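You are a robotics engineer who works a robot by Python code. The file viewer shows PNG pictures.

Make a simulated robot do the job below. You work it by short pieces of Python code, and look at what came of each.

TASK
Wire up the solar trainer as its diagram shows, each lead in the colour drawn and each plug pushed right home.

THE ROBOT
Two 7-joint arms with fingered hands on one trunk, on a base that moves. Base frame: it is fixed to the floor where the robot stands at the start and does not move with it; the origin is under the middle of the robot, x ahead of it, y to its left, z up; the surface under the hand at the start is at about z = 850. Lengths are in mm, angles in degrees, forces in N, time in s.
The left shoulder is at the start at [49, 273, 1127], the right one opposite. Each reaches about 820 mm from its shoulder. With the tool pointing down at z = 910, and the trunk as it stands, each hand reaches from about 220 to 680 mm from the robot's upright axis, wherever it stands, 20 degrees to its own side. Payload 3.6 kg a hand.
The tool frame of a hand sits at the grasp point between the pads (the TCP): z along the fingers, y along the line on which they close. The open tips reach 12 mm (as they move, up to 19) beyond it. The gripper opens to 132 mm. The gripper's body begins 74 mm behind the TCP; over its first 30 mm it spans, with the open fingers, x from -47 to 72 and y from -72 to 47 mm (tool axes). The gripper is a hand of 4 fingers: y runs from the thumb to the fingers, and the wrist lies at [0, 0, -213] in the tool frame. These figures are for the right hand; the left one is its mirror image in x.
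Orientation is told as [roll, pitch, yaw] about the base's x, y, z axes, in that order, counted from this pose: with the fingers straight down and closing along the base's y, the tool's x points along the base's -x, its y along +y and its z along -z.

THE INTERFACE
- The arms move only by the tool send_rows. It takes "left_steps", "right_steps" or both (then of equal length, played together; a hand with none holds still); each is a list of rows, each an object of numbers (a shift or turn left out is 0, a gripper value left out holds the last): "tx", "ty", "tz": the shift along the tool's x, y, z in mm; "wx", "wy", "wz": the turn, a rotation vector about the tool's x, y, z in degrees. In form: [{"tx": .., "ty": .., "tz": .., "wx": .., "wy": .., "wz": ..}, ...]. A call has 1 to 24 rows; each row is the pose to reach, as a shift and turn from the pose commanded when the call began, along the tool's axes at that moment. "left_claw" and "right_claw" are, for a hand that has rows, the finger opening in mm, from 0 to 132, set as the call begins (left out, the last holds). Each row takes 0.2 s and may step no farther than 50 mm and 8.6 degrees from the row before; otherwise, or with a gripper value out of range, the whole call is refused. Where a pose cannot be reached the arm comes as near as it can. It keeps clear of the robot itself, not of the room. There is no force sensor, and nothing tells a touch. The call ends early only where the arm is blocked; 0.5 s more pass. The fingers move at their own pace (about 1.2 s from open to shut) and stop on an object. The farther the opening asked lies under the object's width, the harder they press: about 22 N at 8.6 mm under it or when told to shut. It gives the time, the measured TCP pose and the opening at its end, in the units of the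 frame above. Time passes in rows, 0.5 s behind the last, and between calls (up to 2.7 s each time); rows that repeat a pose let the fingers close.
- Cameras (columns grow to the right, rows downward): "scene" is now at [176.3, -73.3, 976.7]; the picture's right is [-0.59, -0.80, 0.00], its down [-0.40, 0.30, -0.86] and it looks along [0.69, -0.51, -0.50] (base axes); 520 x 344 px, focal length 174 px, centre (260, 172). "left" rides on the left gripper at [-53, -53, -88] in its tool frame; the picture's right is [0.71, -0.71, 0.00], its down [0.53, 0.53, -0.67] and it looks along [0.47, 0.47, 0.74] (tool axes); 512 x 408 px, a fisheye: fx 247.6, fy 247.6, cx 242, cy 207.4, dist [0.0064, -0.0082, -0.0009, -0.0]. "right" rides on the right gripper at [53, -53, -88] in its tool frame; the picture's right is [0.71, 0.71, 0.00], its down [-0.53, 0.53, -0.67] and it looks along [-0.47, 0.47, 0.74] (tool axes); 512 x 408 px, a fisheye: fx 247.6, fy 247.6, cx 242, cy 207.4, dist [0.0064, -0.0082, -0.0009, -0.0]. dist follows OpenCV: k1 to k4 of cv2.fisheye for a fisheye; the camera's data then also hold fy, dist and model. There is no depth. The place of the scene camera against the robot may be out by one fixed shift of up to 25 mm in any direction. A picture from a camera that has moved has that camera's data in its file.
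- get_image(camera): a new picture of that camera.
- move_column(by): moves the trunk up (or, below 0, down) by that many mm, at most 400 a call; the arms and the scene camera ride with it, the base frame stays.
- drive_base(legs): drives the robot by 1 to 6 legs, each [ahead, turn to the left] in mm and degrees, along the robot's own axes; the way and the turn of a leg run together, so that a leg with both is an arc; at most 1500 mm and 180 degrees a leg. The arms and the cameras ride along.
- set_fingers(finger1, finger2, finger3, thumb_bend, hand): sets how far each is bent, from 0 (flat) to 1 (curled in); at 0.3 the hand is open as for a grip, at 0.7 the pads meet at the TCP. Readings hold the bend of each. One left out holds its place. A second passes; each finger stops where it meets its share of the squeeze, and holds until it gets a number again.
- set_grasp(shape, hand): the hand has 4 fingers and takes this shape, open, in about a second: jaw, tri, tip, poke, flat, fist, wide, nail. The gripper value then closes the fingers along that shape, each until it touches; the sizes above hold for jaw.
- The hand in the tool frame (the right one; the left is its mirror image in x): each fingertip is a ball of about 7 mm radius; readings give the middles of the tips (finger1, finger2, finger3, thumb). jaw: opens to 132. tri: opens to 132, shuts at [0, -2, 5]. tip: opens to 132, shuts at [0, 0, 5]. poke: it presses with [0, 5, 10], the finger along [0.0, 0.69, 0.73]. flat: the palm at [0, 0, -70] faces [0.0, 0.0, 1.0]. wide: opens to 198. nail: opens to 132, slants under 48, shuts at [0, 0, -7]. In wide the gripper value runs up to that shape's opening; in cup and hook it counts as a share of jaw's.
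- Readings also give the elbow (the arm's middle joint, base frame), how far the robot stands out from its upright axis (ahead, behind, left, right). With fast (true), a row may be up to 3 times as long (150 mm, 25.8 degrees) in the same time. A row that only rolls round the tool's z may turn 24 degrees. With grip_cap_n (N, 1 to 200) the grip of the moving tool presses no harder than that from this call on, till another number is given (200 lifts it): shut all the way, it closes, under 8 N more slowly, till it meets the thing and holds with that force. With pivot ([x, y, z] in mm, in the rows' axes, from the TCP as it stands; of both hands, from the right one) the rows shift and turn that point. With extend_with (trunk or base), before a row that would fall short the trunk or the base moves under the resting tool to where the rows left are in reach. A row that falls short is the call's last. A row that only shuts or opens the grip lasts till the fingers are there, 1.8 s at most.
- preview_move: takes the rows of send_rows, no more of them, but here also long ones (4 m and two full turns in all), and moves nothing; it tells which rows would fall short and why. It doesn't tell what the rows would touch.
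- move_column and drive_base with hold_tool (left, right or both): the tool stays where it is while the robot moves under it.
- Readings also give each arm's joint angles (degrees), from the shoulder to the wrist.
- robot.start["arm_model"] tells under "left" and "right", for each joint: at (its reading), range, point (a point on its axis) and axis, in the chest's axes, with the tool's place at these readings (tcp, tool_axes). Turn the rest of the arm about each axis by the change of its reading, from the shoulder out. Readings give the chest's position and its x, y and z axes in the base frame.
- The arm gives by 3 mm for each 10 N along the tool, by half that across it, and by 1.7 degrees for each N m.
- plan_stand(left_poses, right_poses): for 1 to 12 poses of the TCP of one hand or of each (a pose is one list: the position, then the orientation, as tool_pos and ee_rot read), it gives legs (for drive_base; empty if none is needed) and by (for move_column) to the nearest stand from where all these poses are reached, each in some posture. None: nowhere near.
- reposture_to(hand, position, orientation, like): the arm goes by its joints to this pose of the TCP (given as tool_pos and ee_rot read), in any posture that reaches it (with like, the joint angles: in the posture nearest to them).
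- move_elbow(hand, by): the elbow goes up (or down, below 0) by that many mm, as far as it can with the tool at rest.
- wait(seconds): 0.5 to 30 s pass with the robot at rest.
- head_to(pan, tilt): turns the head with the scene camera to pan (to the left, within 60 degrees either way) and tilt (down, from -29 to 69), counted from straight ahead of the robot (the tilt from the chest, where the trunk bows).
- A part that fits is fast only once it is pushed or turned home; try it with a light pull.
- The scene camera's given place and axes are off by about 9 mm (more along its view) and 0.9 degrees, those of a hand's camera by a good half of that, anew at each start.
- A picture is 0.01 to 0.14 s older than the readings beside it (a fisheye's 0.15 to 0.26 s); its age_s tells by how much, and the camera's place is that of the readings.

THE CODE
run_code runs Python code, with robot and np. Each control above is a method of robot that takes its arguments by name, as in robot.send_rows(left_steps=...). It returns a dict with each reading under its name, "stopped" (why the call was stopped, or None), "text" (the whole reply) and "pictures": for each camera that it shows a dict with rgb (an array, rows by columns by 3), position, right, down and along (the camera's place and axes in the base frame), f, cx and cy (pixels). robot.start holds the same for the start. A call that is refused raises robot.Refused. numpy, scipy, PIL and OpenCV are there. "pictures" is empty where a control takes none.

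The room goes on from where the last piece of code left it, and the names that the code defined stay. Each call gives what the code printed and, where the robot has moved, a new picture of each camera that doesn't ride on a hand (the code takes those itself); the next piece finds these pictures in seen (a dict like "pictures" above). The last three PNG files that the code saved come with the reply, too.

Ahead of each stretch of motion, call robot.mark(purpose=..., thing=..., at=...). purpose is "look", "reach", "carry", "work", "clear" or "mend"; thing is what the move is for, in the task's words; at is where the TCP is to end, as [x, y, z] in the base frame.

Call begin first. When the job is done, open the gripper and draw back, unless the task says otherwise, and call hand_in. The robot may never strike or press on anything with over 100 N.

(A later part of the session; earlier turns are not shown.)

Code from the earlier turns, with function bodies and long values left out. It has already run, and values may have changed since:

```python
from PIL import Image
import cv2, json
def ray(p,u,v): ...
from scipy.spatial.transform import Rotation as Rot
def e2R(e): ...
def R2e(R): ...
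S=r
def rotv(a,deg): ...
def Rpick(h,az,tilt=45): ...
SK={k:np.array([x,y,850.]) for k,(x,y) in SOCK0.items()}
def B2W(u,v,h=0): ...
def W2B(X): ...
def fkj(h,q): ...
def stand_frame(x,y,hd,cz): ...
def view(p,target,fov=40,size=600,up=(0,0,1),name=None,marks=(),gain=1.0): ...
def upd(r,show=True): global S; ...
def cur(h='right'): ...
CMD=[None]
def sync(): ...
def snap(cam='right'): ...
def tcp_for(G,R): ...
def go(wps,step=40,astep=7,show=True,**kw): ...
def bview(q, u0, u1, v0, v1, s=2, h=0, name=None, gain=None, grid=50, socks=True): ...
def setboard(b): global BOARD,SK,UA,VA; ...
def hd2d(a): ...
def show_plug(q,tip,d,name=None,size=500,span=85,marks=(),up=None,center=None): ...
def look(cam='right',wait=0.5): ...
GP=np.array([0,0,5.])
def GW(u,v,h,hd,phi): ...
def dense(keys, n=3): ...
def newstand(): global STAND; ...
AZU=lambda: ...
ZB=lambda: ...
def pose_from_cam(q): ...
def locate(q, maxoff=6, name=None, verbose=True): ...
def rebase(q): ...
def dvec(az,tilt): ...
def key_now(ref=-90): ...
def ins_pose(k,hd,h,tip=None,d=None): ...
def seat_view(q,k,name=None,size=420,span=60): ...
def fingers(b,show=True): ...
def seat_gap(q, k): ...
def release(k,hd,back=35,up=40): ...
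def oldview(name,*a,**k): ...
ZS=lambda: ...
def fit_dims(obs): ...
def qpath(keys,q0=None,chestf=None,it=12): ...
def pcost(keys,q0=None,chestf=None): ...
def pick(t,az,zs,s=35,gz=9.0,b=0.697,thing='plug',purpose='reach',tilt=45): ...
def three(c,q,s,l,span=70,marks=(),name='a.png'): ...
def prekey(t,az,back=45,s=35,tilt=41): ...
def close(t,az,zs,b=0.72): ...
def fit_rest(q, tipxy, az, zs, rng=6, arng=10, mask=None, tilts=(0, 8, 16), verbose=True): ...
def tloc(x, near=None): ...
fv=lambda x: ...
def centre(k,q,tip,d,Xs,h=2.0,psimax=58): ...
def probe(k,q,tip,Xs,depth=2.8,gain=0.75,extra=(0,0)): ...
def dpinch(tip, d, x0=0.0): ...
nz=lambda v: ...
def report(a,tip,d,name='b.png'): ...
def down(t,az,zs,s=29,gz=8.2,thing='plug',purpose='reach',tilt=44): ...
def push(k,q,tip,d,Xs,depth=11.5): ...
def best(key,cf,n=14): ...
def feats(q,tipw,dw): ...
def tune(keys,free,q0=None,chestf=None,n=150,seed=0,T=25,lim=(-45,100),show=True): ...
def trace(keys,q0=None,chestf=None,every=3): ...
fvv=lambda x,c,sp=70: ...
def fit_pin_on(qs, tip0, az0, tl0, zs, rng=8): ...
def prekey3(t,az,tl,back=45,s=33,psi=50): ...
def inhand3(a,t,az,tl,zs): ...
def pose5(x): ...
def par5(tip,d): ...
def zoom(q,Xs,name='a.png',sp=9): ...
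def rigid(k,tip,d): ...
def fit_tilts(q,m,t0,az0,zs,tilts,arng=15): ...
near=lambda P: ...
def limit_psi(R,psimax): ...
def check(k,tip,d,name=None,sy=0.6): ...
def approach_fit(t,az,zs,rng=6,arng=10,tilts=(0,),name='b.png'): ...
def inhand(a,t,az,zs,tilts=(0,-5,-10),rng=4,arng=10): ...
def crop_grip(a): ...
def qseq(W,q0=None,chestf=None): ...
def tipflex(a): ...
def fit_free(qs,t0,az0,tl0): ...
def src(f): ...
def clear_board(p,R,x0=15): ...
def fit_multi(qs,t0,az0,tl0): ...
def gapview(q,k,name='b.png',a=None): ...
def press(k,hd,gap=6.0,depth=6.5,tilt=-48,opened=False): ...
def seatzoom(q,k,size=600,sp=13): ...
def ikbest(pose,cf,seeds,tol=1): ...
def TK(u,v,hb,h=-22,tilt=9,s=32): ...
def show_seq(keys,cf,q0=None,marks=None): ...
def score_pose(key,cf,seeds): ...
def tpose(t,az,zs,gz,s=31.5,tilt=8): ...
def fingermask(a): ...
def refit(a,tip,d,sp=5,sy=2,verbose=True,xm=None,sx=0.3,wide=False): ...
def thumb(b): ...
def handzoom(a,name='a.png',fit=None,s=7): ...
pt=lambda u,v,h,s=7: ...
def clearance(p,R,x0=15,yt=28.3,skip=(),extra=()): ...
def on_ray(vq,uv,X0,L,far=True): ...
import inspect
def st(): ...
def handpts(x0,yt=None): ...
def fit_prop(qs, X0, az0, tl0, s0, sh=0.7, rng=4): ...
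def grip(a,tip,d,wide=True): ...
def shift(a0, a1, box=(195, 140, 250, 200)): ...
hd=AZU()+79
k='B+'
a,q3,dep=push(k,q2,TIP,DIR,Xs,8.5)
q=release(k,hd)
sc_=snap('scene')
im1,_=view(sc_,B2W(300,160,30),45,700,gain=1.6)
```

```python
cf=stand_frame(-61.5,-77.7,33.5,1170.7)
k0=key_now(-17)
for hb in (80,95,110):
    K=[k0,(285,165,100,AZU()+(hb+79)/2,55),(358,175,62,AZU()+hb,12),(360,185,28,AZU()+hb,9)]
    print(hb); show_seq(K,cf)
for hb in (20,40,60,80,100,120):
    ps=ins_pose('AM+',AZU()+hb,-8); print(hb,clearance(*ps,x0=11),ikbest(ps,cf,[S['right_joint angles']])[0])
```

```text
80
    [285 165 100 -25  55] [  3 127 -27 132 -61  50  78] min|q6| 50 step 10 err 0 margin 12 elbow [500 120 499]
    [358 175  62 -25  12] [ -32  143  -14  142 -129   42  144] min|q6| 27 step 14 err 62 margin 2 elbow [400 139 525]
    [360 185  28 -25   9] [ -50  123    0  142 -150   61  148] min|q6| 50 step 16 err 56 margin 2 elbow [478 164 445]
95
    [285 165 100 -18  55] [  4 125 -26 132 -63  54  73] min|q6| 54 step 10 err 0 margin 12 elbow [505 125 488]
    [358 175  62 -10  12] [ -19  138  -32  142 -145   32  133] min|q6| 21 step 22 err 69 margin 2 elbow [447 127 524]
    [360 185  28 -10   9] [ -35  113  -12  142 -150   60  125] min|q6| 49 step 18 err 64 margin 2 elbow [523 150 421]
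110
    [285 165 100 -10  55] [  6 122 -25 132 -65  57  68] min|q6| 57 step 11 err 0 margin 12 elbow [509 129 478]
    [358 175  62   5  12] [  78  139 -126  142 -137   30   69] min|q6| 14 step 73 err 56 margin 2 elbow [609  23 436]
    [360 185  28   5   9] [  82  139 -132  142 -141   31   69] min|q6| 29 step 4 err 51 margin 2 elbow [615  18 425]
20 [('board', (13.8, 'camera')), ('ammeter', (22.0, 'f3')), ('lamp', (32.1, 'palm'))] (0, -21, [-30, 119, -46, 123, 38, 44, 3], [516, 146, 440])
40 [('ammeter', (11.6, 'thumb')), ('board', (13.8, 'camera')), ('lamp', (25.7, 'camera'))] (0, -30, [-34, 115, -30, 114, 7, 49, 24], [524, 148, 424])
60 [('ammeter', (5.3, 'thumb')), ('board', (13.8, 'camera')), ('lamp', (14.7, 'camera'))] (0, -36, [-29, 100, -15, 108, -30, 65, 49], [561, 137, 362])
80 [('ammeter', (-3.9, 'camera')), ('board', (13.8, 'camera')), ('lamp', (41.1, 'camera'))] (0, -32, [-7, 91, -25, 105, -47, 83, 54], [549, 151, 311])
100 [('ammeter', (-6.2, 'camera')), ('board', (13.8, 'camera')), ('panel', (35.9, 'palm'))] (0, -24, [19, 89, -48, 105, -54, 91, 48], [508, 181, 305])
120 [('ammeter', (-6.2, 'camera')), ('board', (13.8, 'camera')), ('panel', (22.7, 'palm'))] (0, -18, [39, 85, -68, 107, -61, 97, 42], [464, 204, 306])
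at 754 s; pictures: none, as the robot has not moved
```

```python
seeds=[S['right_joint angles'],[17,75,-34,78,-115,60,55],[-30,110,-10,120,-150,50,120],[30,90,-60,110,40,-40,-100],[0,100,-30,120,0,-50,-90],[60,100,-100,110,-100,40,60]]
for bh in (33.5,18,5):
  for cz in (1310,1390):
    c=stand_frame(-61.5,-77.7,bh,cz); print(bh,cz)
    for hb in (80,100,120):
        print('   pick',hb,ikbest(GW(360,185,28,AZU()+hb,10),c,seeds)[:2])
    for hb in (45,60):
        print('   ins',hb,ikbest(ins_pose('AM+',AZU()+hb,-8),c,seeds)[:2])
```

```text
33.5 1310
   pick 80 [(0, -13, [-19, 73, -39, 131, 2, -79, -59], [584, 91, 356]), (0, -12, [-1, 81, -63, 132, 3, -79, -44], [549, 140, 389])]
   pick 100 [(0, -13, [-23, 81, -42, 131, -8, -62, -64], [593, 100, 400]), (0, -12, [-6, 87, -64, 132, -10, -64, -52], [564, 135, 419])]
   pick 120 [(0, -16, [-27, 89, -44, 128, -20, -45, -66], [593, 107, 438]), (0, -16, [-12, 92, -62, 128, -24, -48, -57], [572, 131, 449])]
   ins 45 [(0, -50, [27, 87, -97, 92, -1, 48, 21], [509, 178, 430]), (0, -47, [-19, 75, -29, 91, -43, 59, 53], [582, 100, 368])]
   ins 60 [(0, -47, [34, 84, -100, 88, -15, 55, 26], [486, 190, 422]), (0, -44, [-10, 72, -32, 87, -53, 71, 52], [558, 115, 349])]
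33.5 1390
   pick 80 [(0, -29, [-18, 61, -42, 115, -6, -72, -61], [572, 61, 377]), (0, -29, [-3, 69, -63, 115, -3, -73, -46], [542, 116, 405])]
   pick 100 [(0, -29, [-20, 67, -46, 115, -14, -56, -67], [588, 70, 410]), (0, -29, [-8, 74, -64, 115, -15, -59, -54], [561, 112, 428])]
   pick 120 [(0, -32, [-23, 73, -47, 112, -24, -40, -72], [596, 78, 438]), (0, -32, [-13, 77, -61, 112, -28, -43, -61], [577, 107, 450])]
   ins 45 [(0, -58, [17, 72, -89, 74, -5, 52, 21], [496, 162, 429]), (0, -51, [-12, 60, -32, 73, -51, 64, 48], [552, 81, 373])]
   ins 60 [(0, -53, [25, 69, -94, 68, -15, 59, 22], [465, 175, 423]), (0, -41, [-3, 59, -37, 68, -59, 74, 44], [521, 104, 365])]
18 1310
   pick 80 [(0, -21, [1, 59, -42, 123, 6, -83, -81], [612, 11, 284]), (0, -20, [16, 68, -63, 124, 10, -81, -65], [599, 67, 333])]
   pick 100 [(0, -19, [-2, 69, -44, 125, 5, -64, -91], [641, 15, 327]), (0, -19, [13, 75, -64, 125, 4, -63, -77], [624, 59, 364])]
   pick 120 [(0, -21, [-2, 77, -47, 123, 6, -44, -101], [655, 24, 371]), (0, -21, [10, 82, -64, 123, 1, -43, -89], [641, 53, 395])]
   ins 45 [(0, -54, [41, 73, -93, 83, -22, 54, 43], [563, 119, 390]), (0, -43, [8, 62, -37, 82, 120, -72, -114], [600, 45, 305])]
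   ins 60 [(0, -50, [46, 67, -96, 76, -30, 65, 41], [530, 135, 381]), (0, -35, [22, 62, -52, 76, 122, -80, -123], [564, 84, 316])]
18 1390
   pick 80 [(0, -36, [-1, 50, -45, 108, -2, -72, -81], [591, -12, 326]), (0, -36, [13, 58, -65, 108, 2, -73, -65], [581, 45, 364])]
   pick 100 [(0, -35, [-2, 58, -48, 109, -3, -56, -91], [619, -5, 358]), (0, -35, [9, 64, -65, 109, -4, -57, -76], [607, 40, 387])]
   pick 120 [(0, -37, [-1, 66, -52, 107, -2, -38, -101], [634, 9, 392]), (0, -37, [7, 69, -64, 107, -7, -38, -89], [624, 38, 410])]
   ins 45 [(0, -56, [33, 59, -89, 63, -23, 59, 37], [530, 106, 398]), (0, -42, [13, 52, -45, 62, 120, -73, -126], [554, 47, 343])]
   ins 60 [(0, -45, [39, 53, -93, 53, -30, 70, 34], [490, 118, 389]), (0, -33, [23, 48, -54, 53, 118, -82, -135], [512, 77, 346])]
5 1310
   pick 80 [(0, -30, [15, 47, -46, 114, 7, -83, -94], [605, -43, 245]), (0, -30, [28, 55, -65, 114, 13, -80, -79], [608, 10, 297])]
   pick 100 [(0, -28, [14, 56, -49, 116, 12, -66, -107], [642, -43, 279]), (0, -28, [27, 63, -66, 116, 12, -63, -93], [639, 1, 324])]
   pick 120 [(0, -30, [17, 65, -54, 114, 20, -47, -122], [665, -31, 322]), (0, -29, [27, 69, -68, 115, 16, -44, -110], [659, -2, 353])]
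   ins 45 [(0, -50, [49, 56, -90, 69, -33, 65, 52], [570, 70, 354]), (0, -39, [33, 52, -58, 69, 122, -76, -116], [585, 30, 300])]
   ins 60 [(0, -38, [54, 48, -92, 59, -38, 77, 46], [527, 85, 346]), (0, -29, [43, 46, -68, 58, 123, -86, -127], [540, 60, 309])]
5 1390
   pick 80 [(0, -45, [24, 47, -67, 99, 5, -70, -78], [586, -10, 338]), (0, -44, [12, 40, -49, 98, -1, -71, -93], [582, -64, 298])]
   pick 100 [(0, -44, [12, 48, -52, 100, 4, -55, -106], [617, -59, 325]), (0, -43, [22, 54, -68, 101, 4, -54, -92], [616, -15, 358])]
   pick 120 [(0, -45, [16, 56, -59, 99, 12, -38, -120], [639, -39, 360]), (0, -45, [23, 59, -71, 99, 8, -36, -108], [635, -12, 382])]
   ins 45 [(0, -41, [43, 40, -88, 43, -33, 72, 42], [515, 53, 367]), (0, -35, [33, 37, -58, 43, 119, -80, -130], [521, 25, 337])]
   ins 60 [(0, -14, [42, 23, -52, 16, -77, 95, 33], [433, 44, 340]), (0, -14, [42, 24, -52, 16, -76, 95, 33], [433, 44, 340])]
at 754 s; pictures: none, as the robot has not moved
```

```python
robot.mark(purpose="reach",thing="red lead, free plug on the ammeter",at=list(GW(360,185,28,AZU()+100,10)[0].round()))
upd(robot.move_column(by=150)); 
upd(robot.drive_base(legs=[[0,-15.5]])); newstand(); sync(); print(np.round(key_now(-17)))
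a=look(); q=locate(a,maxoff=8)
Image.fromarray(cv2.resize(a['rgb'],None,fx=2,fy=2,interpolation=cv2.INTER_CUBIC)).save('a.png')
```

```text
t 756.0 stop None pos [383.1, -221.0, 1072.8] [47.6, -0.2, 64.3] q [22.8, 83.0, -36.6, 102.9, -51.3, 86.2, 75.5] elb [346.5, -509.9, 1285.7] chest [-59.5, -79.7, 1320.5] [-61.5, -77.7, 33.5]
t 757.9 stop None pos [328.2, -323.6, 1072.9] [47.7, -0.1, 48.8] q [22.8, 83.1, -36.5, 102.9, -51.2, 86.3, 75.4] elb [217.3, -592.5, 1289.9] chest [-62.2, -67.2, 1320.8] [-63.4, -63.5, 17.9]
[322. 115. 219. -41.  93.]
located by 3 sockets: shift [ 0.2 -0.2  0.2] rot [ 0.02  0.11 -0.05] rms 0.06
at 758 s; pictures: scene, a.png
```

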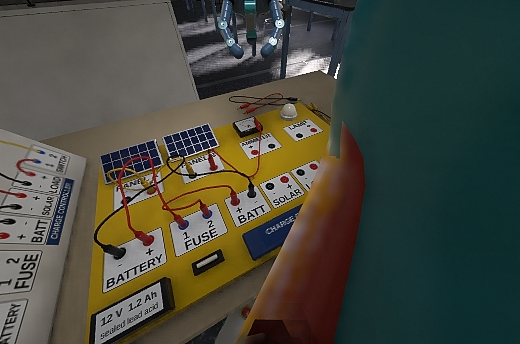

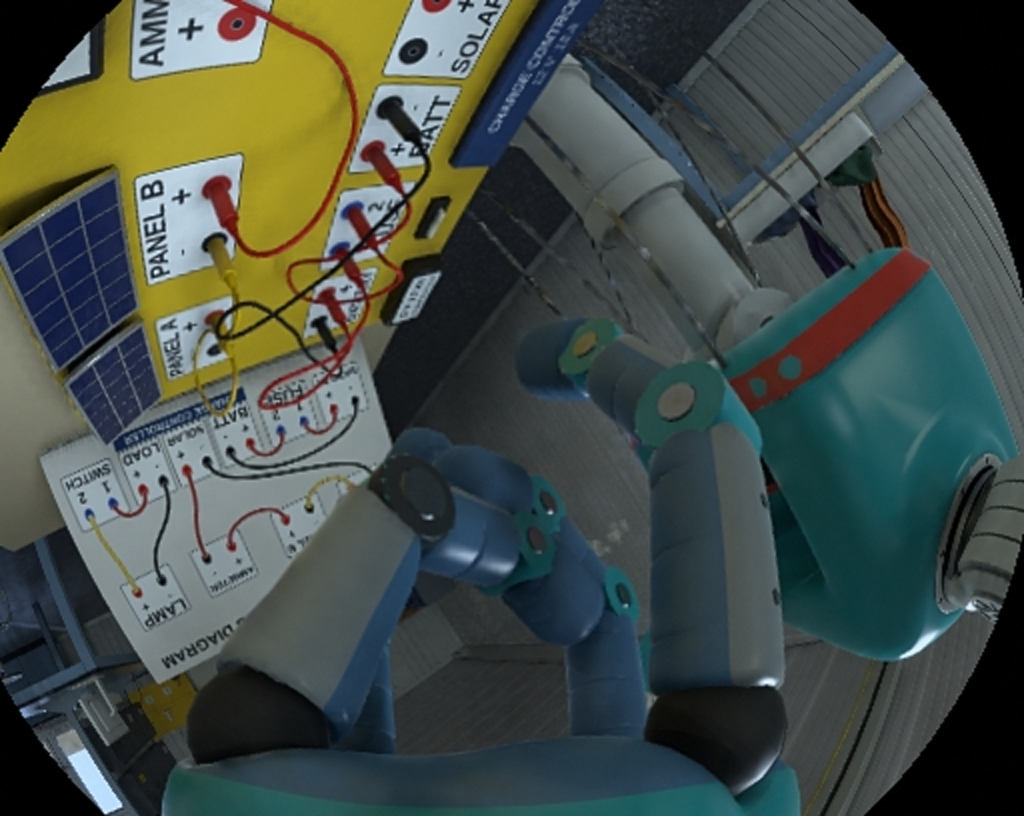

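```python
cf=stand_frame(-63.4,-63.5,17.9,1320.8)
sc_=snap('scene'); im,vq=view(sc_,B2W(350,190,22),14,700,gain=1.6,marks=[B2W(u_,v_,20) for u_ in (305,377.5) for v_ in (173,235)]+[SK['AM+'],SK['AM-']],name='a.png')
kv=(362,165,105,AZU()+95,14); ps=GW(*kv)
sol=ikbest(ps,cf,[[0,75,-45,130,5,-60,-90],[13,75,-64,125,4,-63,-77]]); print(sol)
q1=np.array(sol[0][2],float); q0=np.array(S['right_joint angles'])
c_,C_=cf
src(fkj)
```

```text
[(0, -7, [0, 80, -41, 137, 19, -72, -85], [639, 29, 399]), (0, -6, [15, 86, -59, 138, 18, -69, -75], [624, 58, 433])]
at 758 s; pictures: a.png
```

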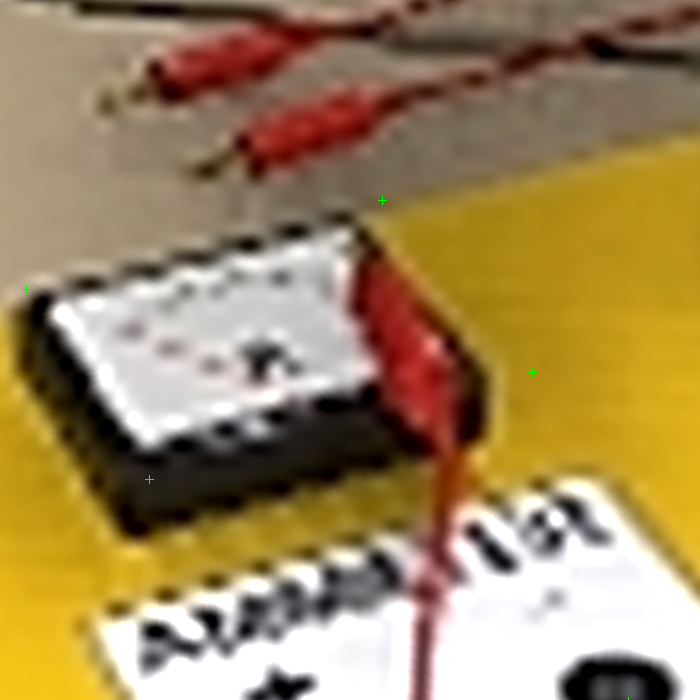

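```python
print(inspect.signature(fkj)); 
kv=(362,178,100,AZU()+90,22); ps=GW(*kv)
sol=ikbest(ps,cf,[[0,75,-45,130,5,-60,-90],[13,75,-64,125,4,-63,-77]]); print(sol)
q1=np.array(sol[1][2],float)
for w in np.linspace(0,1,8):
    o=fkj('right',q0*(1-w)+q1*w); p_=c_+C_@o[0]; R_=C_@o[1]
    print(W2B(p_).round(),clearance(p_,R_,x0=20)[0])
```

```text
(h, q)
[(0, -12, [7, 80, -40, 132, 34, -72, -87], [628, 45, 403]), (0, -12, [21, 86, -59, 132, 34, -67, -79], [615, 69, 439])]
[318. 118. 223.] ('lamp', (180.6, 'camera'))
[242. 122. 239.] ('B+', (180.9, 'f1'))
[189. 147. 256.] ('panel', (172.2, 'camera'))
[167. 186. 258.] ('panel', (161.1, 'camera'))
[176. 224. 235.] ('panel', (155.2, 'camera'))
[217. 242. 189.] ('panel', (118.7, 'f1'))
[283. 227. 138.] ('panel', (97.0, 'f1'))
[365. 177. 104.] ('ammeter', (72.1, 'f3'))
at 758 s; pictures: none, as the robot has not moved
```

```python
upd(robot.reposture_to(hand='right',position=[float(x) for x in ps[0]],orientation=[float(x) for x in R2e(ps[1])],like=[float(x) for x in q1])); sync(); print(np.round(key_now(-17)))
a=look(); q=locate(a); a_far=q
Image.fromarray(np.hstack([bview(q,300,440,120,260,s=5,h=25.7,grid=20),cv2.resize(a['rgb'],(878,700),interpolation=cv2.INTER_CUBIC)])).save('a.png')
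```

```text
t 762.4 stop None pos [374.7, -375.1, 952.9] [-22.8, 0.0, 75.4] q [22.2, 85.0, -59.4, 131.7, 34.8, -67.5, -79.2] elb [204.6, -597.6, 1288.8] chest [-62.3, -67.1, 1321.8] [-67.5, -67.4, 17.8]
[361. 178.  98. -15.  22.]
located by 5 sockets: shift [ 0.2 -0.6  0.7] rot [ 0.02 -0.02  0.04] rms 0.06
at 763 s; pictures: scene, a.png
```

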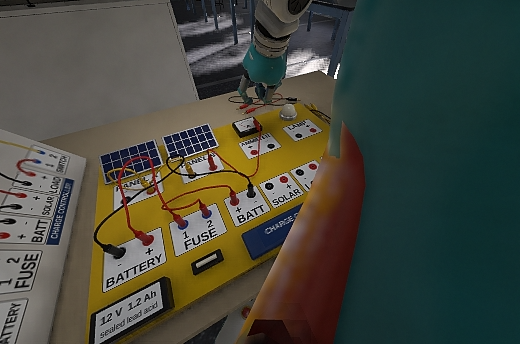

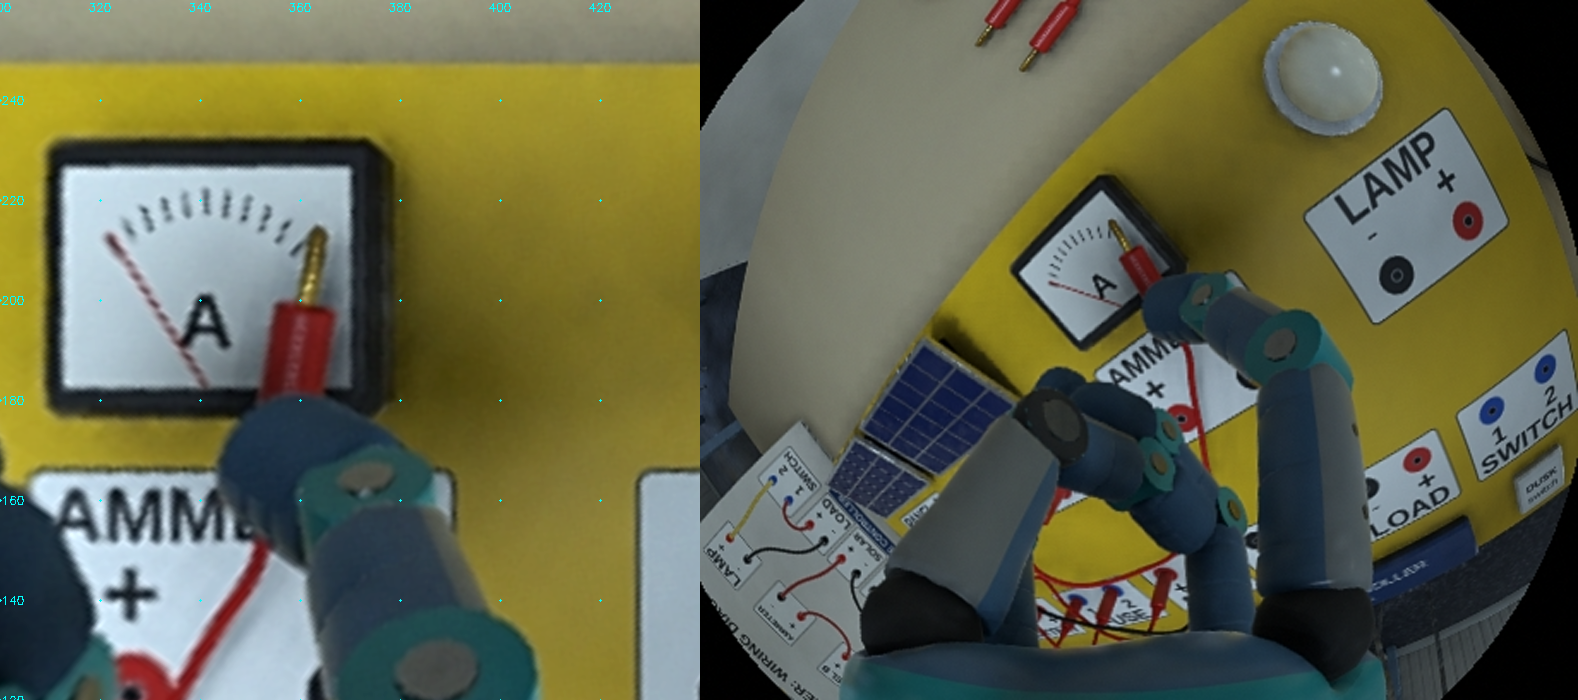

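```python
rebase(q)
t,az,tl=fit_free([(a_far,fingermask(a_far),1)],B2W(364,214,26),AZU()+81,0)
fingers(0.642,False)
k1=(354,158,52,AZU()+81,10)
show_seq([key_now(-17),k1,(358,174,26,AZU()+81,9)],cf)
go(dense([key_now(-17),k1]),step=25)
a=look(); a_mid=q=locate(a)
t,az,tl=fit_free([(a_far,fingermask(a_far),1),(a_mid,fingermask(a_mid),1)],B2W(364,214,26),AZU()+81,0); d=dvec(az,tl); print([W2B(t-s_*d).round(1) for s_ in (0,16,32,41,46)])
Image.fromarray(np.hstack([show_plug(a_far,t,d,size=600,span=100),show_plug(q,t,d,size=600,span=100)])).save('a.png')
```

```text
two-view: tip [361.2 215.4  17. ] heading 81.6 tilt 4.2 axis over table at s=32 49.2 score 59.7
    [354 158  52 -24  10] [ 15  71 -64 130   8 -83 -64] min|q6| 72 step 10 err 0 margin 12 elbow [596  57 353]
    [358 174  26 -24   9] [ 15  68 -65 123   6 -79 -64] min|q6| 79 step 3 err 0 margin 18 elbow [591  55 342]
t 765.2 stop None pos [355.9, -363.5, 907.2] [-35.1, 0.1, 66.4] q [15.5, 69.9, -64.1, 129.5, 8.5, -83.8, -63.8] elb [202.1, -574.0, 1200.8] chest [-62.3, -67.1, 1321.8] [-67.5, -67.4, 17.8]
  meas-cmd [-0.1 -1.2  0.6] [-0.1 -0.1  0. ]
located by 4 sockets: shift [1.7 0.1 0.1] rot [ 0.04 -0.07 -0.01] rms 0.05
  two-view: tip [363.6 214.7  24.5] heading 79.5 tilt -1.5 axis over table at s=32 53.5 score 137.4
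[array([363.6, 214.7,  24.5]), array([360.7, 199. ,  24. ]), array([357.7, 183.3,  23.6]), array([356.1, 174.4,  23.4]), array([355.2, 169.5,  23.2])]
at 766 s; pictures: scene, a.png
```

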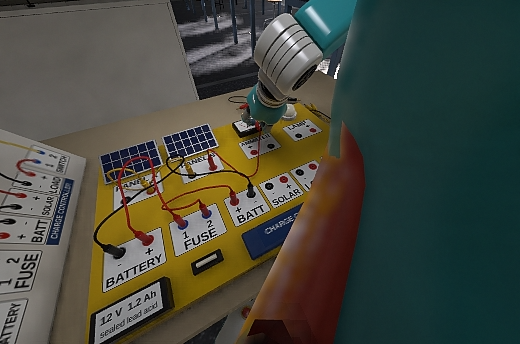

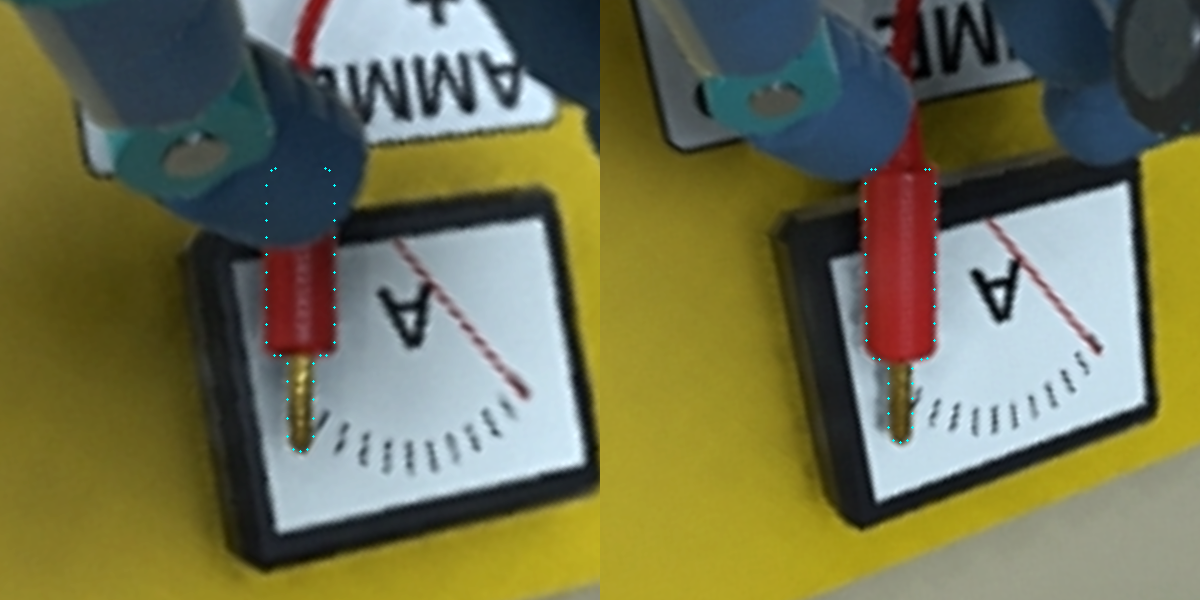

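```python
def pview(q,tip,d,size=600,span=100):
    c=tip-25*d; return view(q,c,2*np.degrees(np.arctan(span/2/np.linalg.norm(c-q['position']))),size,up=-d)[1]
def tri2(v1,p1,v2,p2):
    A=np.zeros((3,3)); b_=np.zeros(3)
    for v,p in ((v1,p1),(v2,p2)):
        r=ray(v,*p); r=r/np.linalg.norm(r); M=np.eye(3)-np.outer(r,r); A+=M; b_+=M@v['position']
    return np.linalg.solve(A,b_)
v1,v2=pview(a_far,t,d),pview(a_mid,t,d)
for p1,p2 in (((233,263),(231,259)),((543,217),(530,181)),((277,533),(276,503)),((588,465),(544,403))): print(W2B(tri2(v1,p1,v2,p2)).round(1))
im=bview(a_mid,325,390,155,220,s=12,h=18,grid=5,gain=2.5); Image.fromarray(im).save('a.png')
```

```text
[367.7 182.   17.6]
[308.1 181.8  18.9]
[368.3 227.9  19.1]
[307.4 228.6  17.5]
at 766 s; pictures: a.png
```

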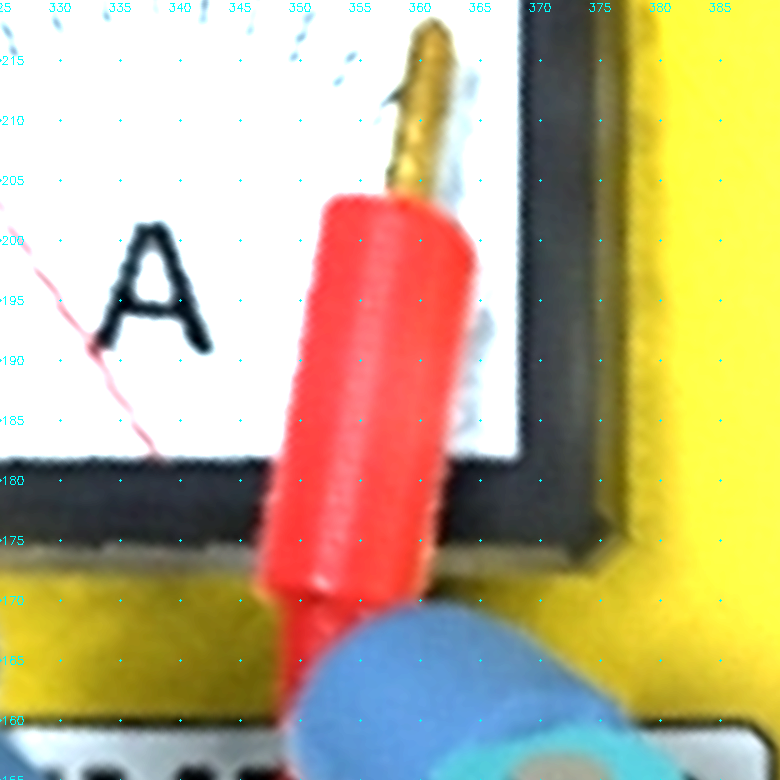

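```python
rebase(a_mid); ZA=BOARD[2]+18.3
R=Rpick('right',az+2,37); G=t-41*d; G[2]=ZA+6.3
robot.mark(purpose="reach",thing="red lead, free plug on the ammeter",at=list(tcp_for(G,R).round()))
go([(tcp_for(G+[0,0,11],R)-3*R[:,2],R),(tcp_for(G,R),R)],step=12,show=False)
a=look(); tip,dd,q=inhand(a,t,az,ZA,tilts=(0,-3)); print(par5(tip,dd).round(1),W2B(pose_from_cam(q)[0]+pose_from_cam(q)[1]@GP).round(1))
```

```text
fit by tilt [(0, 76.8), (-3, 77.2)]
  tip in tool [  4.2 -32.3  29.5] dir [ 0.066 -0.825  0.561] G over surface 8.1 tilt -3 give [0.7 1.5 1.8]
  along 40.6 offset x 1.6 dpinch 5.2 psi 56.0 tips [16.4, -0.2, 5.4] [-15.4, -0.4, 4.8] half 15.9
[40.5  2.1  1.6 55.8  3.8] [354.4 174.8  26.4]
at 768 s; pictures: scene, b.png
```

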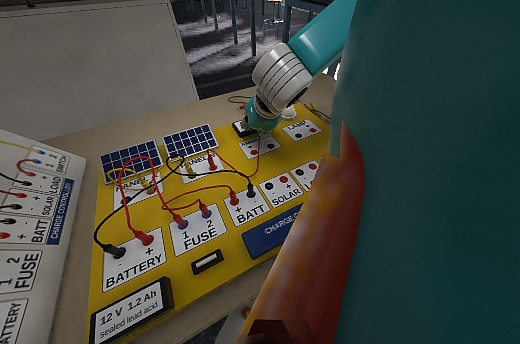

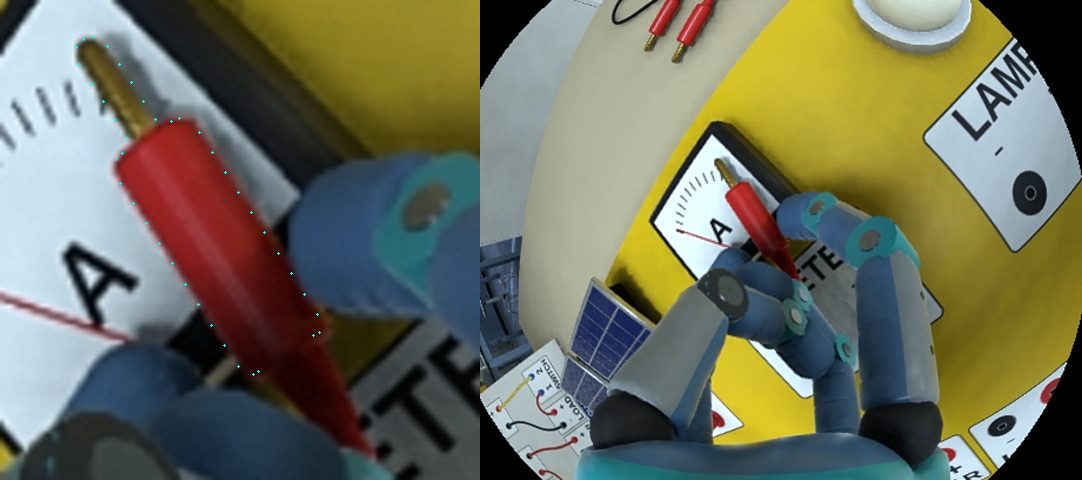

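```python
fingers(0.684)
a=look(); st(); TIP,DIR=grip(a,*pose5([40.5,2,0.3,55,2])); q=locate(a); print(W2B(pose_from_cam(q)[0]+pose_from_cam(q)[1]@GP).round(1))
```

```text
tips [9.6, 0.0, 3.9] [-13.0, 0.3, 5.8]
[[10.0, -0.4, 6.4], [-0.5, -5.0, -22.2], [-13.0, 0.3, 5.8], [0.2, 22.7, -38.9]] [0.67, 0.87, 0.66, 1.0]
  refit along,delta,x,psi,yaw [40.3  2.6 -1.7 54.8 -0.6] tip [ -2.1 -31.4  30.4] score 70.7
  along 40.3 offset x -1.7 dpinch -0.5 psi 55.0 tips [10.0, -0.4, 6.4] [-13.0, 0.3, 5.8] half 11.5
located by 2 sockets: shift [-1.1  0.4 -1.1] rot [ 0.02 -0.   -0.  ] rms 0.04
[354.3 174.6  27.2]
at 770 s; pictures: scene, b.png
```

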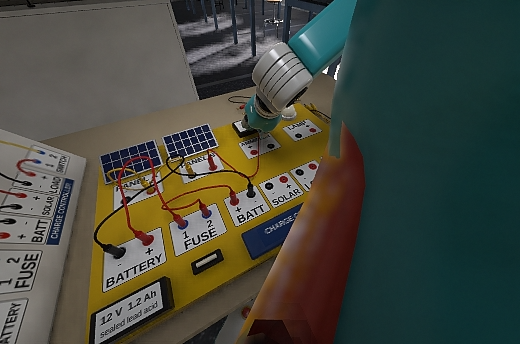

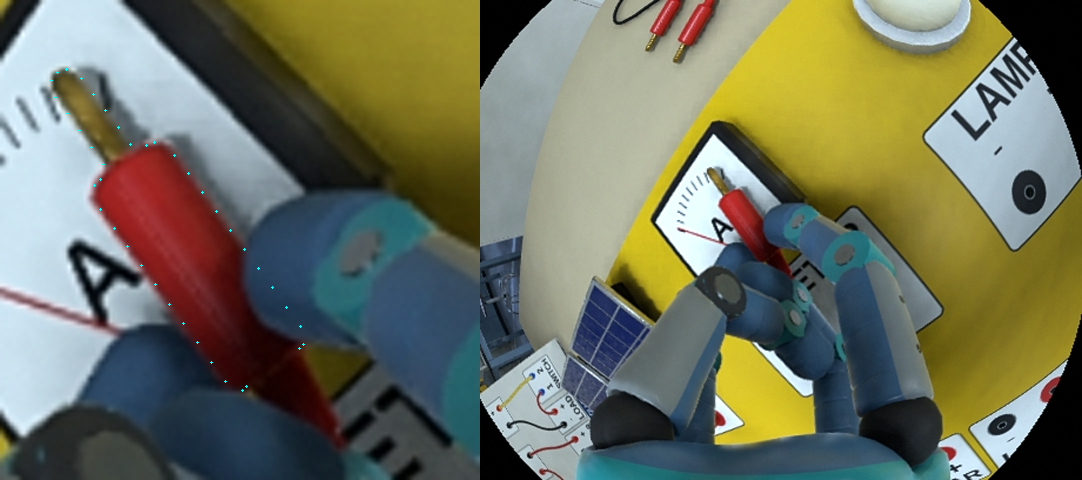

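```python
robot.mark(purpose="carry",thing="red lead plug to AMMETER +",at=list(ins_pose('AM+',AZU()+50,13)[0].round()))
p_,Rc=CMD[0]; go([(p_+[0,0,12],Rc)],step=5,show=False)
a=look(); st(); TIP,DIR=grip(a,TIP,DIR)
cf=stand_frame(-67.5,-67.4,17.8,1321.8)
for hb in (0,15,30,45,60):
    ps=ins_pose('AM+',AZU()+hb,-8); print(hb,clearance(*ps,x0=11),ikbest(ps,cf,[S['right_joint angles'],[8,62,-37,82,120,-72,-114]])[0])
```

```text
[[9.3, 1.1, 4.9], [0.3, -6.1, -22.0], [-11.1, 0.2, 8.7], [-0.2, 23.4, -38.4]] [0.69, 0.87, 0.65, 1.0]
  refit along,delta,x,psi,yaw [42.2  6.5 -0.7 51.5  7.5] tip [  4.9 -28.8  36.1] score 59.8
  along 42.2 offset x -0.7 dpinch 5.2 psi 52.0 tips [9.3, 1.1, 4.9] [-11.1, 0.2, 8.7] half 10.2
0 [('board', (21.4, 'camera')), ('ammeter', (41.2, 'f3')), ('table', (51.3, 'camera'))] (0, -37, [-21, 67, -25, 107, 121, -23, -97], [668, -56, 344])
15 [('board', (21.4, 'camera')), ('ammeter', (36.9, 'f3')), ('lamp', (51.0, 'palm'))] (0, -41, [-14, 66, -25, 99, 123, -40, -106], [653, -34, 334])
30 [('board', (21.4, 'camera')), ('ammeter', (30.3, 'thumb')), ('lamp', (40.2, 'palm'))] (0, -41, [-5, 65, -29, 91, 123, -55, -113], [632, -4, 327])
45 [('lamp', (19.0, 'camera')), ('ammeter', (21.1, 'thumb')), ('board', (21.4, 'camera'))] (0, -44, [5, 63, -34, 83, 120, -69, -120], [604, 25, 318])
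60 [('lamp', (13.5, 'camera')), ('ammeter', (16.5, 'thumb')), ('board', (21.4, 'camera'))] (0, -37, [17, 62, -45, 76, 120, -78, -129], [570, 61, 323])
at 772 s; pictures: scene, b.png
```

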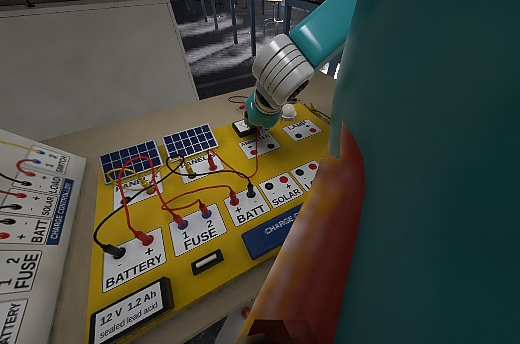

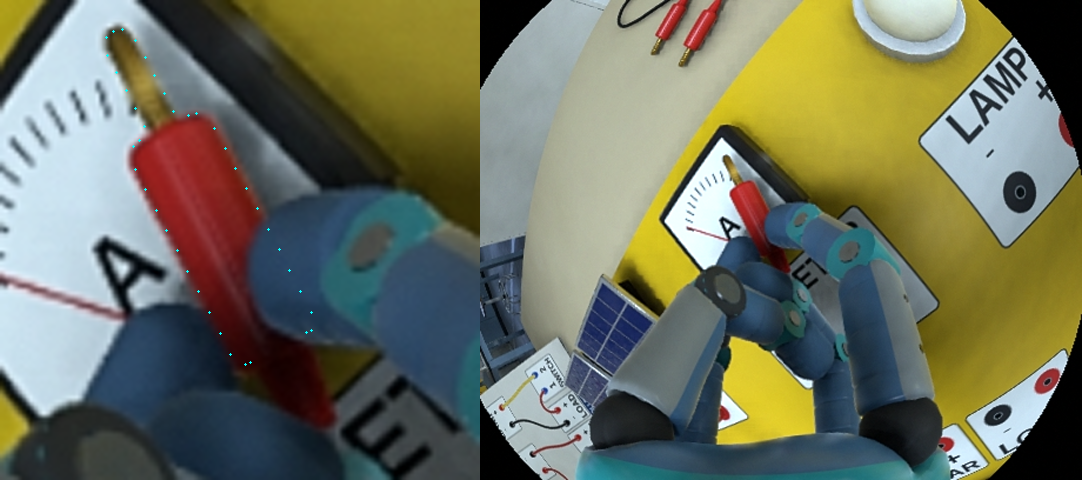

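```python
def hold_pose(tipw,dw,tip,d,R0):
    v=R0@d; ax=np.cross(v,dw); an=np.degrees(np.arctan2(np.linalg.norm(ax),v@dw)); R=(rotv(ax/np.linalg.norm(ax),an) if an>1e-3 else np.eye(3))@R0
    return tipw-R@tip,R
q=locate(a); rebase(q)
dw=hd2d(AZU()+46); tw=B2W(303.7,175.7,24)+41*dw
x5=par5(TIP,DIR); R0=Rpick('right',AZU()+46+x5[4],90-x5[3])
pe=hold_pose(tw,dw,TIP,DIR,R0); print(W2B(pe[0]+pe[1]@GP).round(1),clearance(*pe,x0=11),ikbest(pe,cf,[S['right_joint angles']]))
robot.mark(purpose="mend",thing="red lead plug, rest on the ammeter's corner to grip deeper",at=list(pe[0].round()))
go([(pe[0]+[0,0,5],pe[1])],step=9,astep=4.5)
a=look(); st(); TIP,DIR=grip(a,TIP,DIR); q=locate(a); pos,R=pose_from_cam(q); print([W2B(pos+R@(TIP-s_*DIR)).round(1) for s_ in (0,16,41)])
```

```text
located by 3 sockets: shift [-0.4  0.7 -0.8] rot [ 0.01 -0.03  0.02] rms 0.04
[303.4 174.4  30.5] [('ammeter', (4.2, 'f1')), ('board', (23.1, 'f1')), ('panel', (37.1, 'f3'))] [(0, -10, [23, 47, -59, 111, 13, -105, -52], [504, 60, 269])]
t 774.0 stop None pos [383.0, -314.2, 891.0] [-38.3, 0.0, 38.9] q [22.2, 47.3, -58.1, 112.4, 13.2, -106.8, -52.2] elb [227.2, -485.0, 1117.1] chest [-62.4, -68.2, 1320.4] [-67.5, -67.4, 17.8]
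  meas-cmd [-2.4  1.9  1.2] [-36.8 -13.   37.4]
[[10.4, -0.6, 5.5], [-0.1, -5.2, -22.0], [-3.6, -0.6, 6.9], [0.1, 22.8, -38.0]] [0.68, 0.86, 0.7, 1.0]
  refit along,delta,x,psi,yaw [43.8 -4.4  3.7 42.2  6.3] tip [  8.5 -32.4  34.3] score 33.4
  along 44.2 offset x 3.6 dpinch 2.1 psi 42.0 tips [10.4, -0.6, 5.5] [-3.6, -0.6, 6.9] half 7.0
located by 3 sockets: shift [-0.2  0.5 -0.2] rot [ 0.01 -0.03  0.  ] rms 0.05
[array([335.5, 203.2,  33.4]), array([324.7, 191.6,  36. ]), array([308. , 173.5,  40.1])]
at 775 s; pictures: scene, b.png
```

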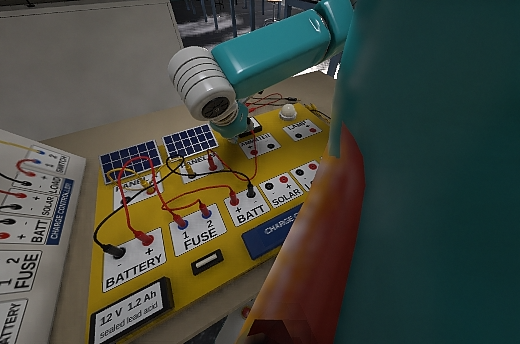

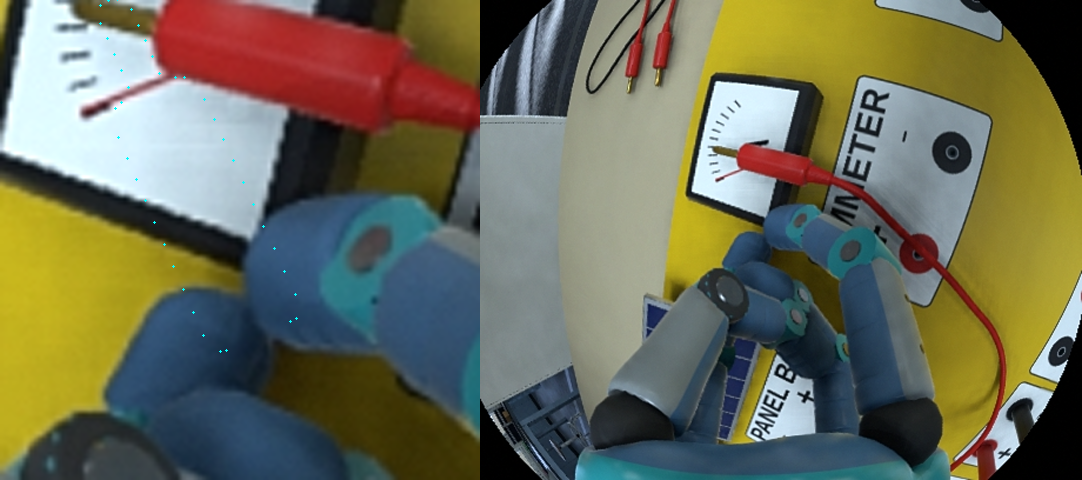

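```python
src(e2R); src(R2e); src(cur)
R0=np.diag([-1.,1,-1]); p,R=cur(); print(np.degrees(Rot.from_matrix(R@CMD[0][1].T).as_rotvec()).round(1))
a=snap(); q=locate(a); a_mid=q
Image.fromarray(bview(q,290,390,130,230,s=8,h=24,grid=10)).save('a.png')
```

```text
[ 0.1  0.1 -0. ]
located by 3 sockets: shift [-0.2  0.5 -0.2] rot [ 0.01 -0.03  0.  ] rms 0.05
at 775 s; pictures: a.png
```

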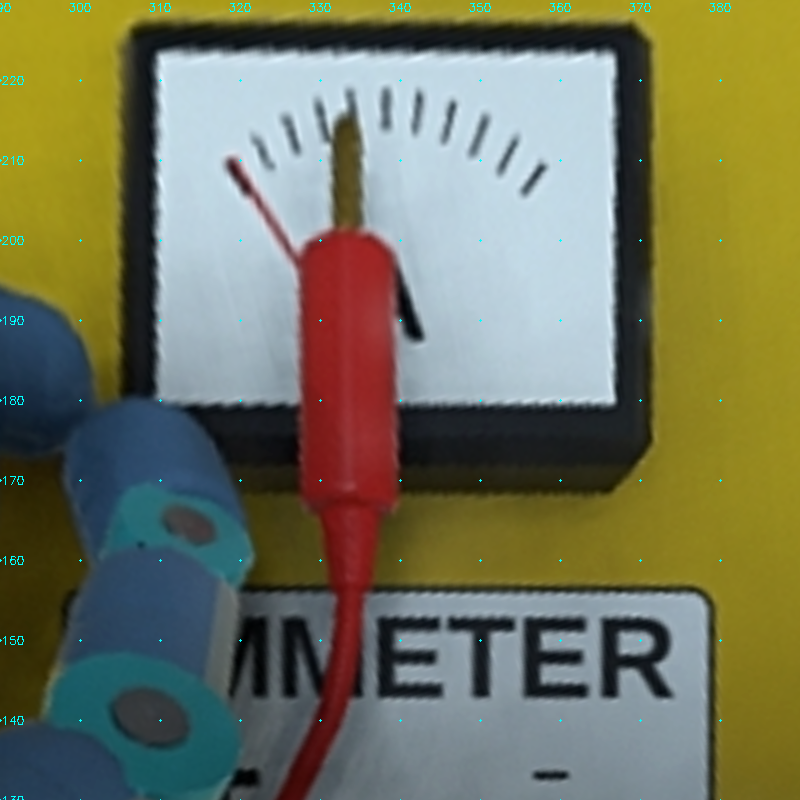

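```python
f_,t,az,tl=fit_rest(q,B2W(333.3,215.5,24),AZU()+90.5,ZA,mask=fingermask(a),tilts=(0,-3)); d=dvec(az,0); print(W2B(t).round(1),round(az-AZU(),1))
rebase(q); fingers(0.642,False)
b=W2B(t-39*d)
robot.mark(purpose="mend",thing="red lead plug, slide to the ammeter's corner to grip deeper",at=list(GW(304,176,27,AZU()+50,8)[0].round()))
K=[key_now(-50),(310,172,47,AZU()+65,9),(b[0]-2,b[1]-2,45,az-3,9),(b[0],b[1],26.6,az,9)]
go(dense(K),step=14,astep=7,show=False)
a=look(); st(); tip,dd,q=inhand(a,t,az,ZA,tilts=(0,-3)); print(par5(tip,dd).round(1),W2B(pose_from_cam(q)[0]+pose_from_cam(q)[1]@GP).round(1))
```

```text
fit by tilt [(0, 79.8), (-3, 82.0)]
[333.3 213.   26.4] 90.6
[[17.2, -0.3, 5.0], [0.8, -6.1, -22.8], [-16.6, 0.5, 5.7], [0.1, 23.1, -37.7]] [0.64, 0.87, 0.64, 1.0]
  fit by tilt [(0, 71.7), (-3, 73.4)]
  tip in tool [  0.  -30.5  27.8] dir [ 0.002 -0.837  0.548] G over surface 8.5 tilt -3 give [ 1.3 -0.7  0.2]
  along 38.0 offset x -0.0 dpinch 2.4 psi 57.0 tips [17.2, -0.3, 5.0] [-16.6, 0.5, 5.7] half 16.9
[38.   2.4 -0.  56.8  0.1] [334.2 175.5  26.8]
at 778 s; pictures: scene, b.png
```

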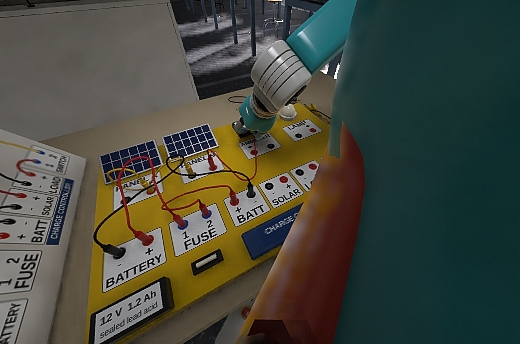

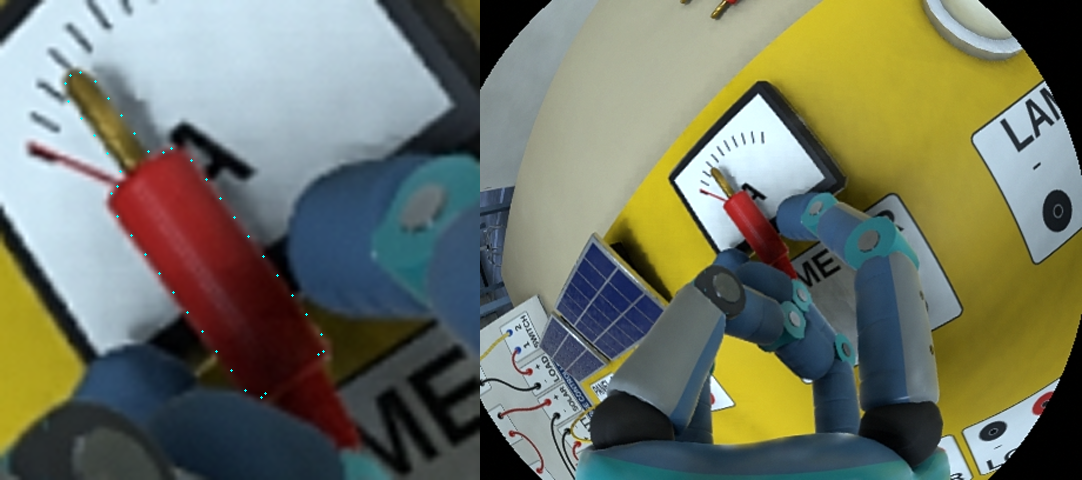

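```python
rebase(q); fingers(0.677)
k0=key_now(-50); print(np.round(k0,1))
K=[k0,(319,176.5,k0[2],AZU()+70,9),(304.8,176.8,k0[2],AZU()+48,9)]
go(dense(K),step=6,astep=6,show=False)
a=look(); st(); q=locate(a); pos,R=pose_from_cam(q); print(W2B(pos+R@GP).round(1))
TIP,DIR=grip(a,*pose5([38,2.5,0,56,0])); print([W2B(pos+R@(TIP-s_*DIR)).round(1) for s_ in (0,16,40)])
Image.fromarray(bview(q,280,360,155,235,s=8,h=18.3,grid=10)).save('a.png')
```

```text
tips [12.0, 0.0, 4.9] [-11.7, -0.2, 4.8]
[334.2 175.5  26.8 -13.9   8.8]
[[14.2, 0.0, 5.8], [-0.4, -5.0, -22.2], [-10.3, -1.3, 4.7], [-0.4, 23.6, -37.8]] [0.65, 0.87, 0.68, 1.0]
located by 2 sockets: shift [-0.6  0.2  0.8] rot [0.01 0.02 0.03] rms 0.05
[304.4 175.   26.8]
  refit along,delta,x,psi,yaw [ 36.9   1.5   1.6  61.9 -10.9] tip [ -5.4 -31.3  23.5] score 53.3
  along 36.7 offset x 1.5 dpinch 4.5 psi 62.0 tips [14.2, 0.0, 5.8] [-10.3, -1.3, 4.7] half 12.25
[array([324.4, 205.6,  30.3]), array([316.3, 192. ,  28.1]), array([304.1, 171.5,  24.9])]
at 782 s; pictures: scene, b.png, a.png
```

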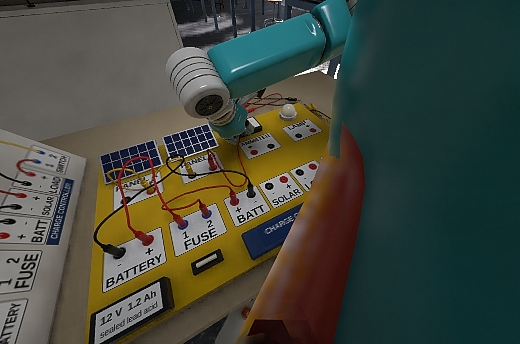

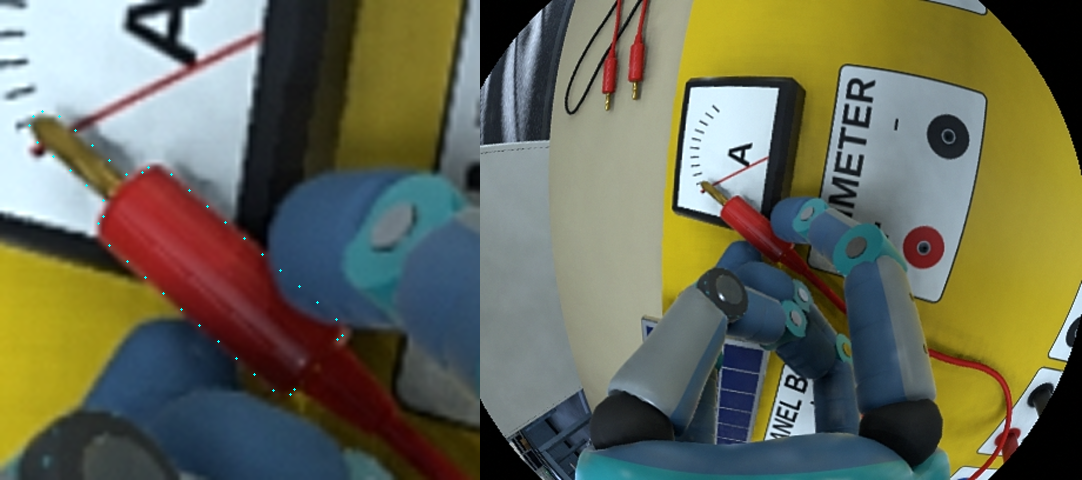

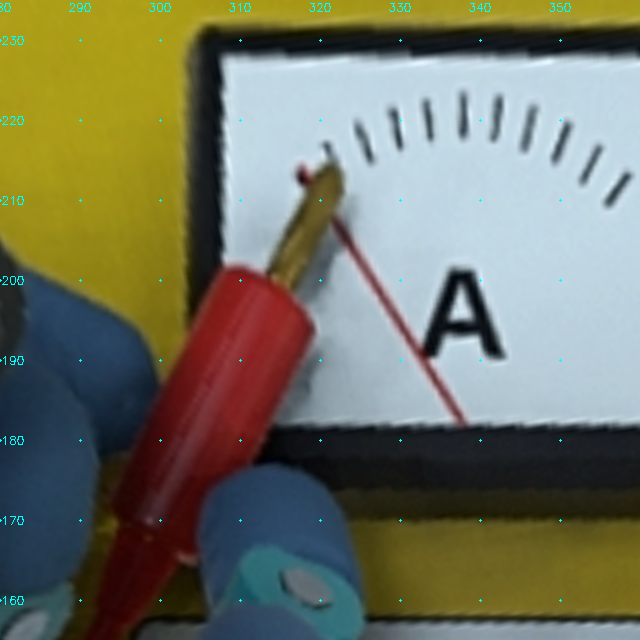

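```python
rebase(q); k0=key_now(-50); print(np.round(k0,1))
go(dense([k0,(k0[0]+2.0,k0[1]+5.0,k0[2]+0.2,AZU()+54,9)]),step=3,astep=3,show=False)
fingers(0.652)
a=look(); st(); q=locate(a); pos,R=pose_from_cam(q); print(W2B(pos+R@GP).round(1))
tip,dd,q=inhand(a,B2W(326,210,24),AZU()+62,ZA,tilts=(0,-3,-6),rng=6); print(par5(tip,dd).round(1)); print([W2B(pos+R@(tip-s_*dd)).round(1) for s_ in (0,16,40)])
Image.fromarray(bview(q,280,360,155,235,s=8,h=18.3,grid=10)).save('a.png')
```

```text
[304.4 175.   26.8 -56.3   9. ]
  tips [15.4, -0.1, 4.7] [-15.8, 0.0, 5.7]
[[15.4, -0.1, 4.7], [0.5, -6.1, -21.5], [-15.8, 0.0, 5.7], [-0.2, 24.4, -38.0]] [0.65, 0.87, 0.65, 1.0]
located by 2 sockets: shift [0.5 0.4 0.5] rot [-0.   -0.02  0.03] rms 0.04
[306.7 181.2  26.6]
  fit by tilt [(0, 43.1), (-3, 55.3), (-6, 37.6)]
  tip in tool [-19.2 -24.2  22.6] dir [-0.493 -0.736  0.464] G over surface 8.3 tilt -3 give [ 1.1 -0.6 -0.4]
  along 35.5 offset x -1.7 dpinch -2.2 psi 58.0 tips [15.4, -0.1, 4.7] [-15.8, 0.0, 5.7] half 15.6
[ 34.4   2.   -2.3  57.8 -29.5]
[array([308.9, 216.7,  26.4]), array([307.1, 200.8,  25.6]), array([304.3, 177. ,  24.3])]
at 785 s; pictures: scene, b.png, a.png
```

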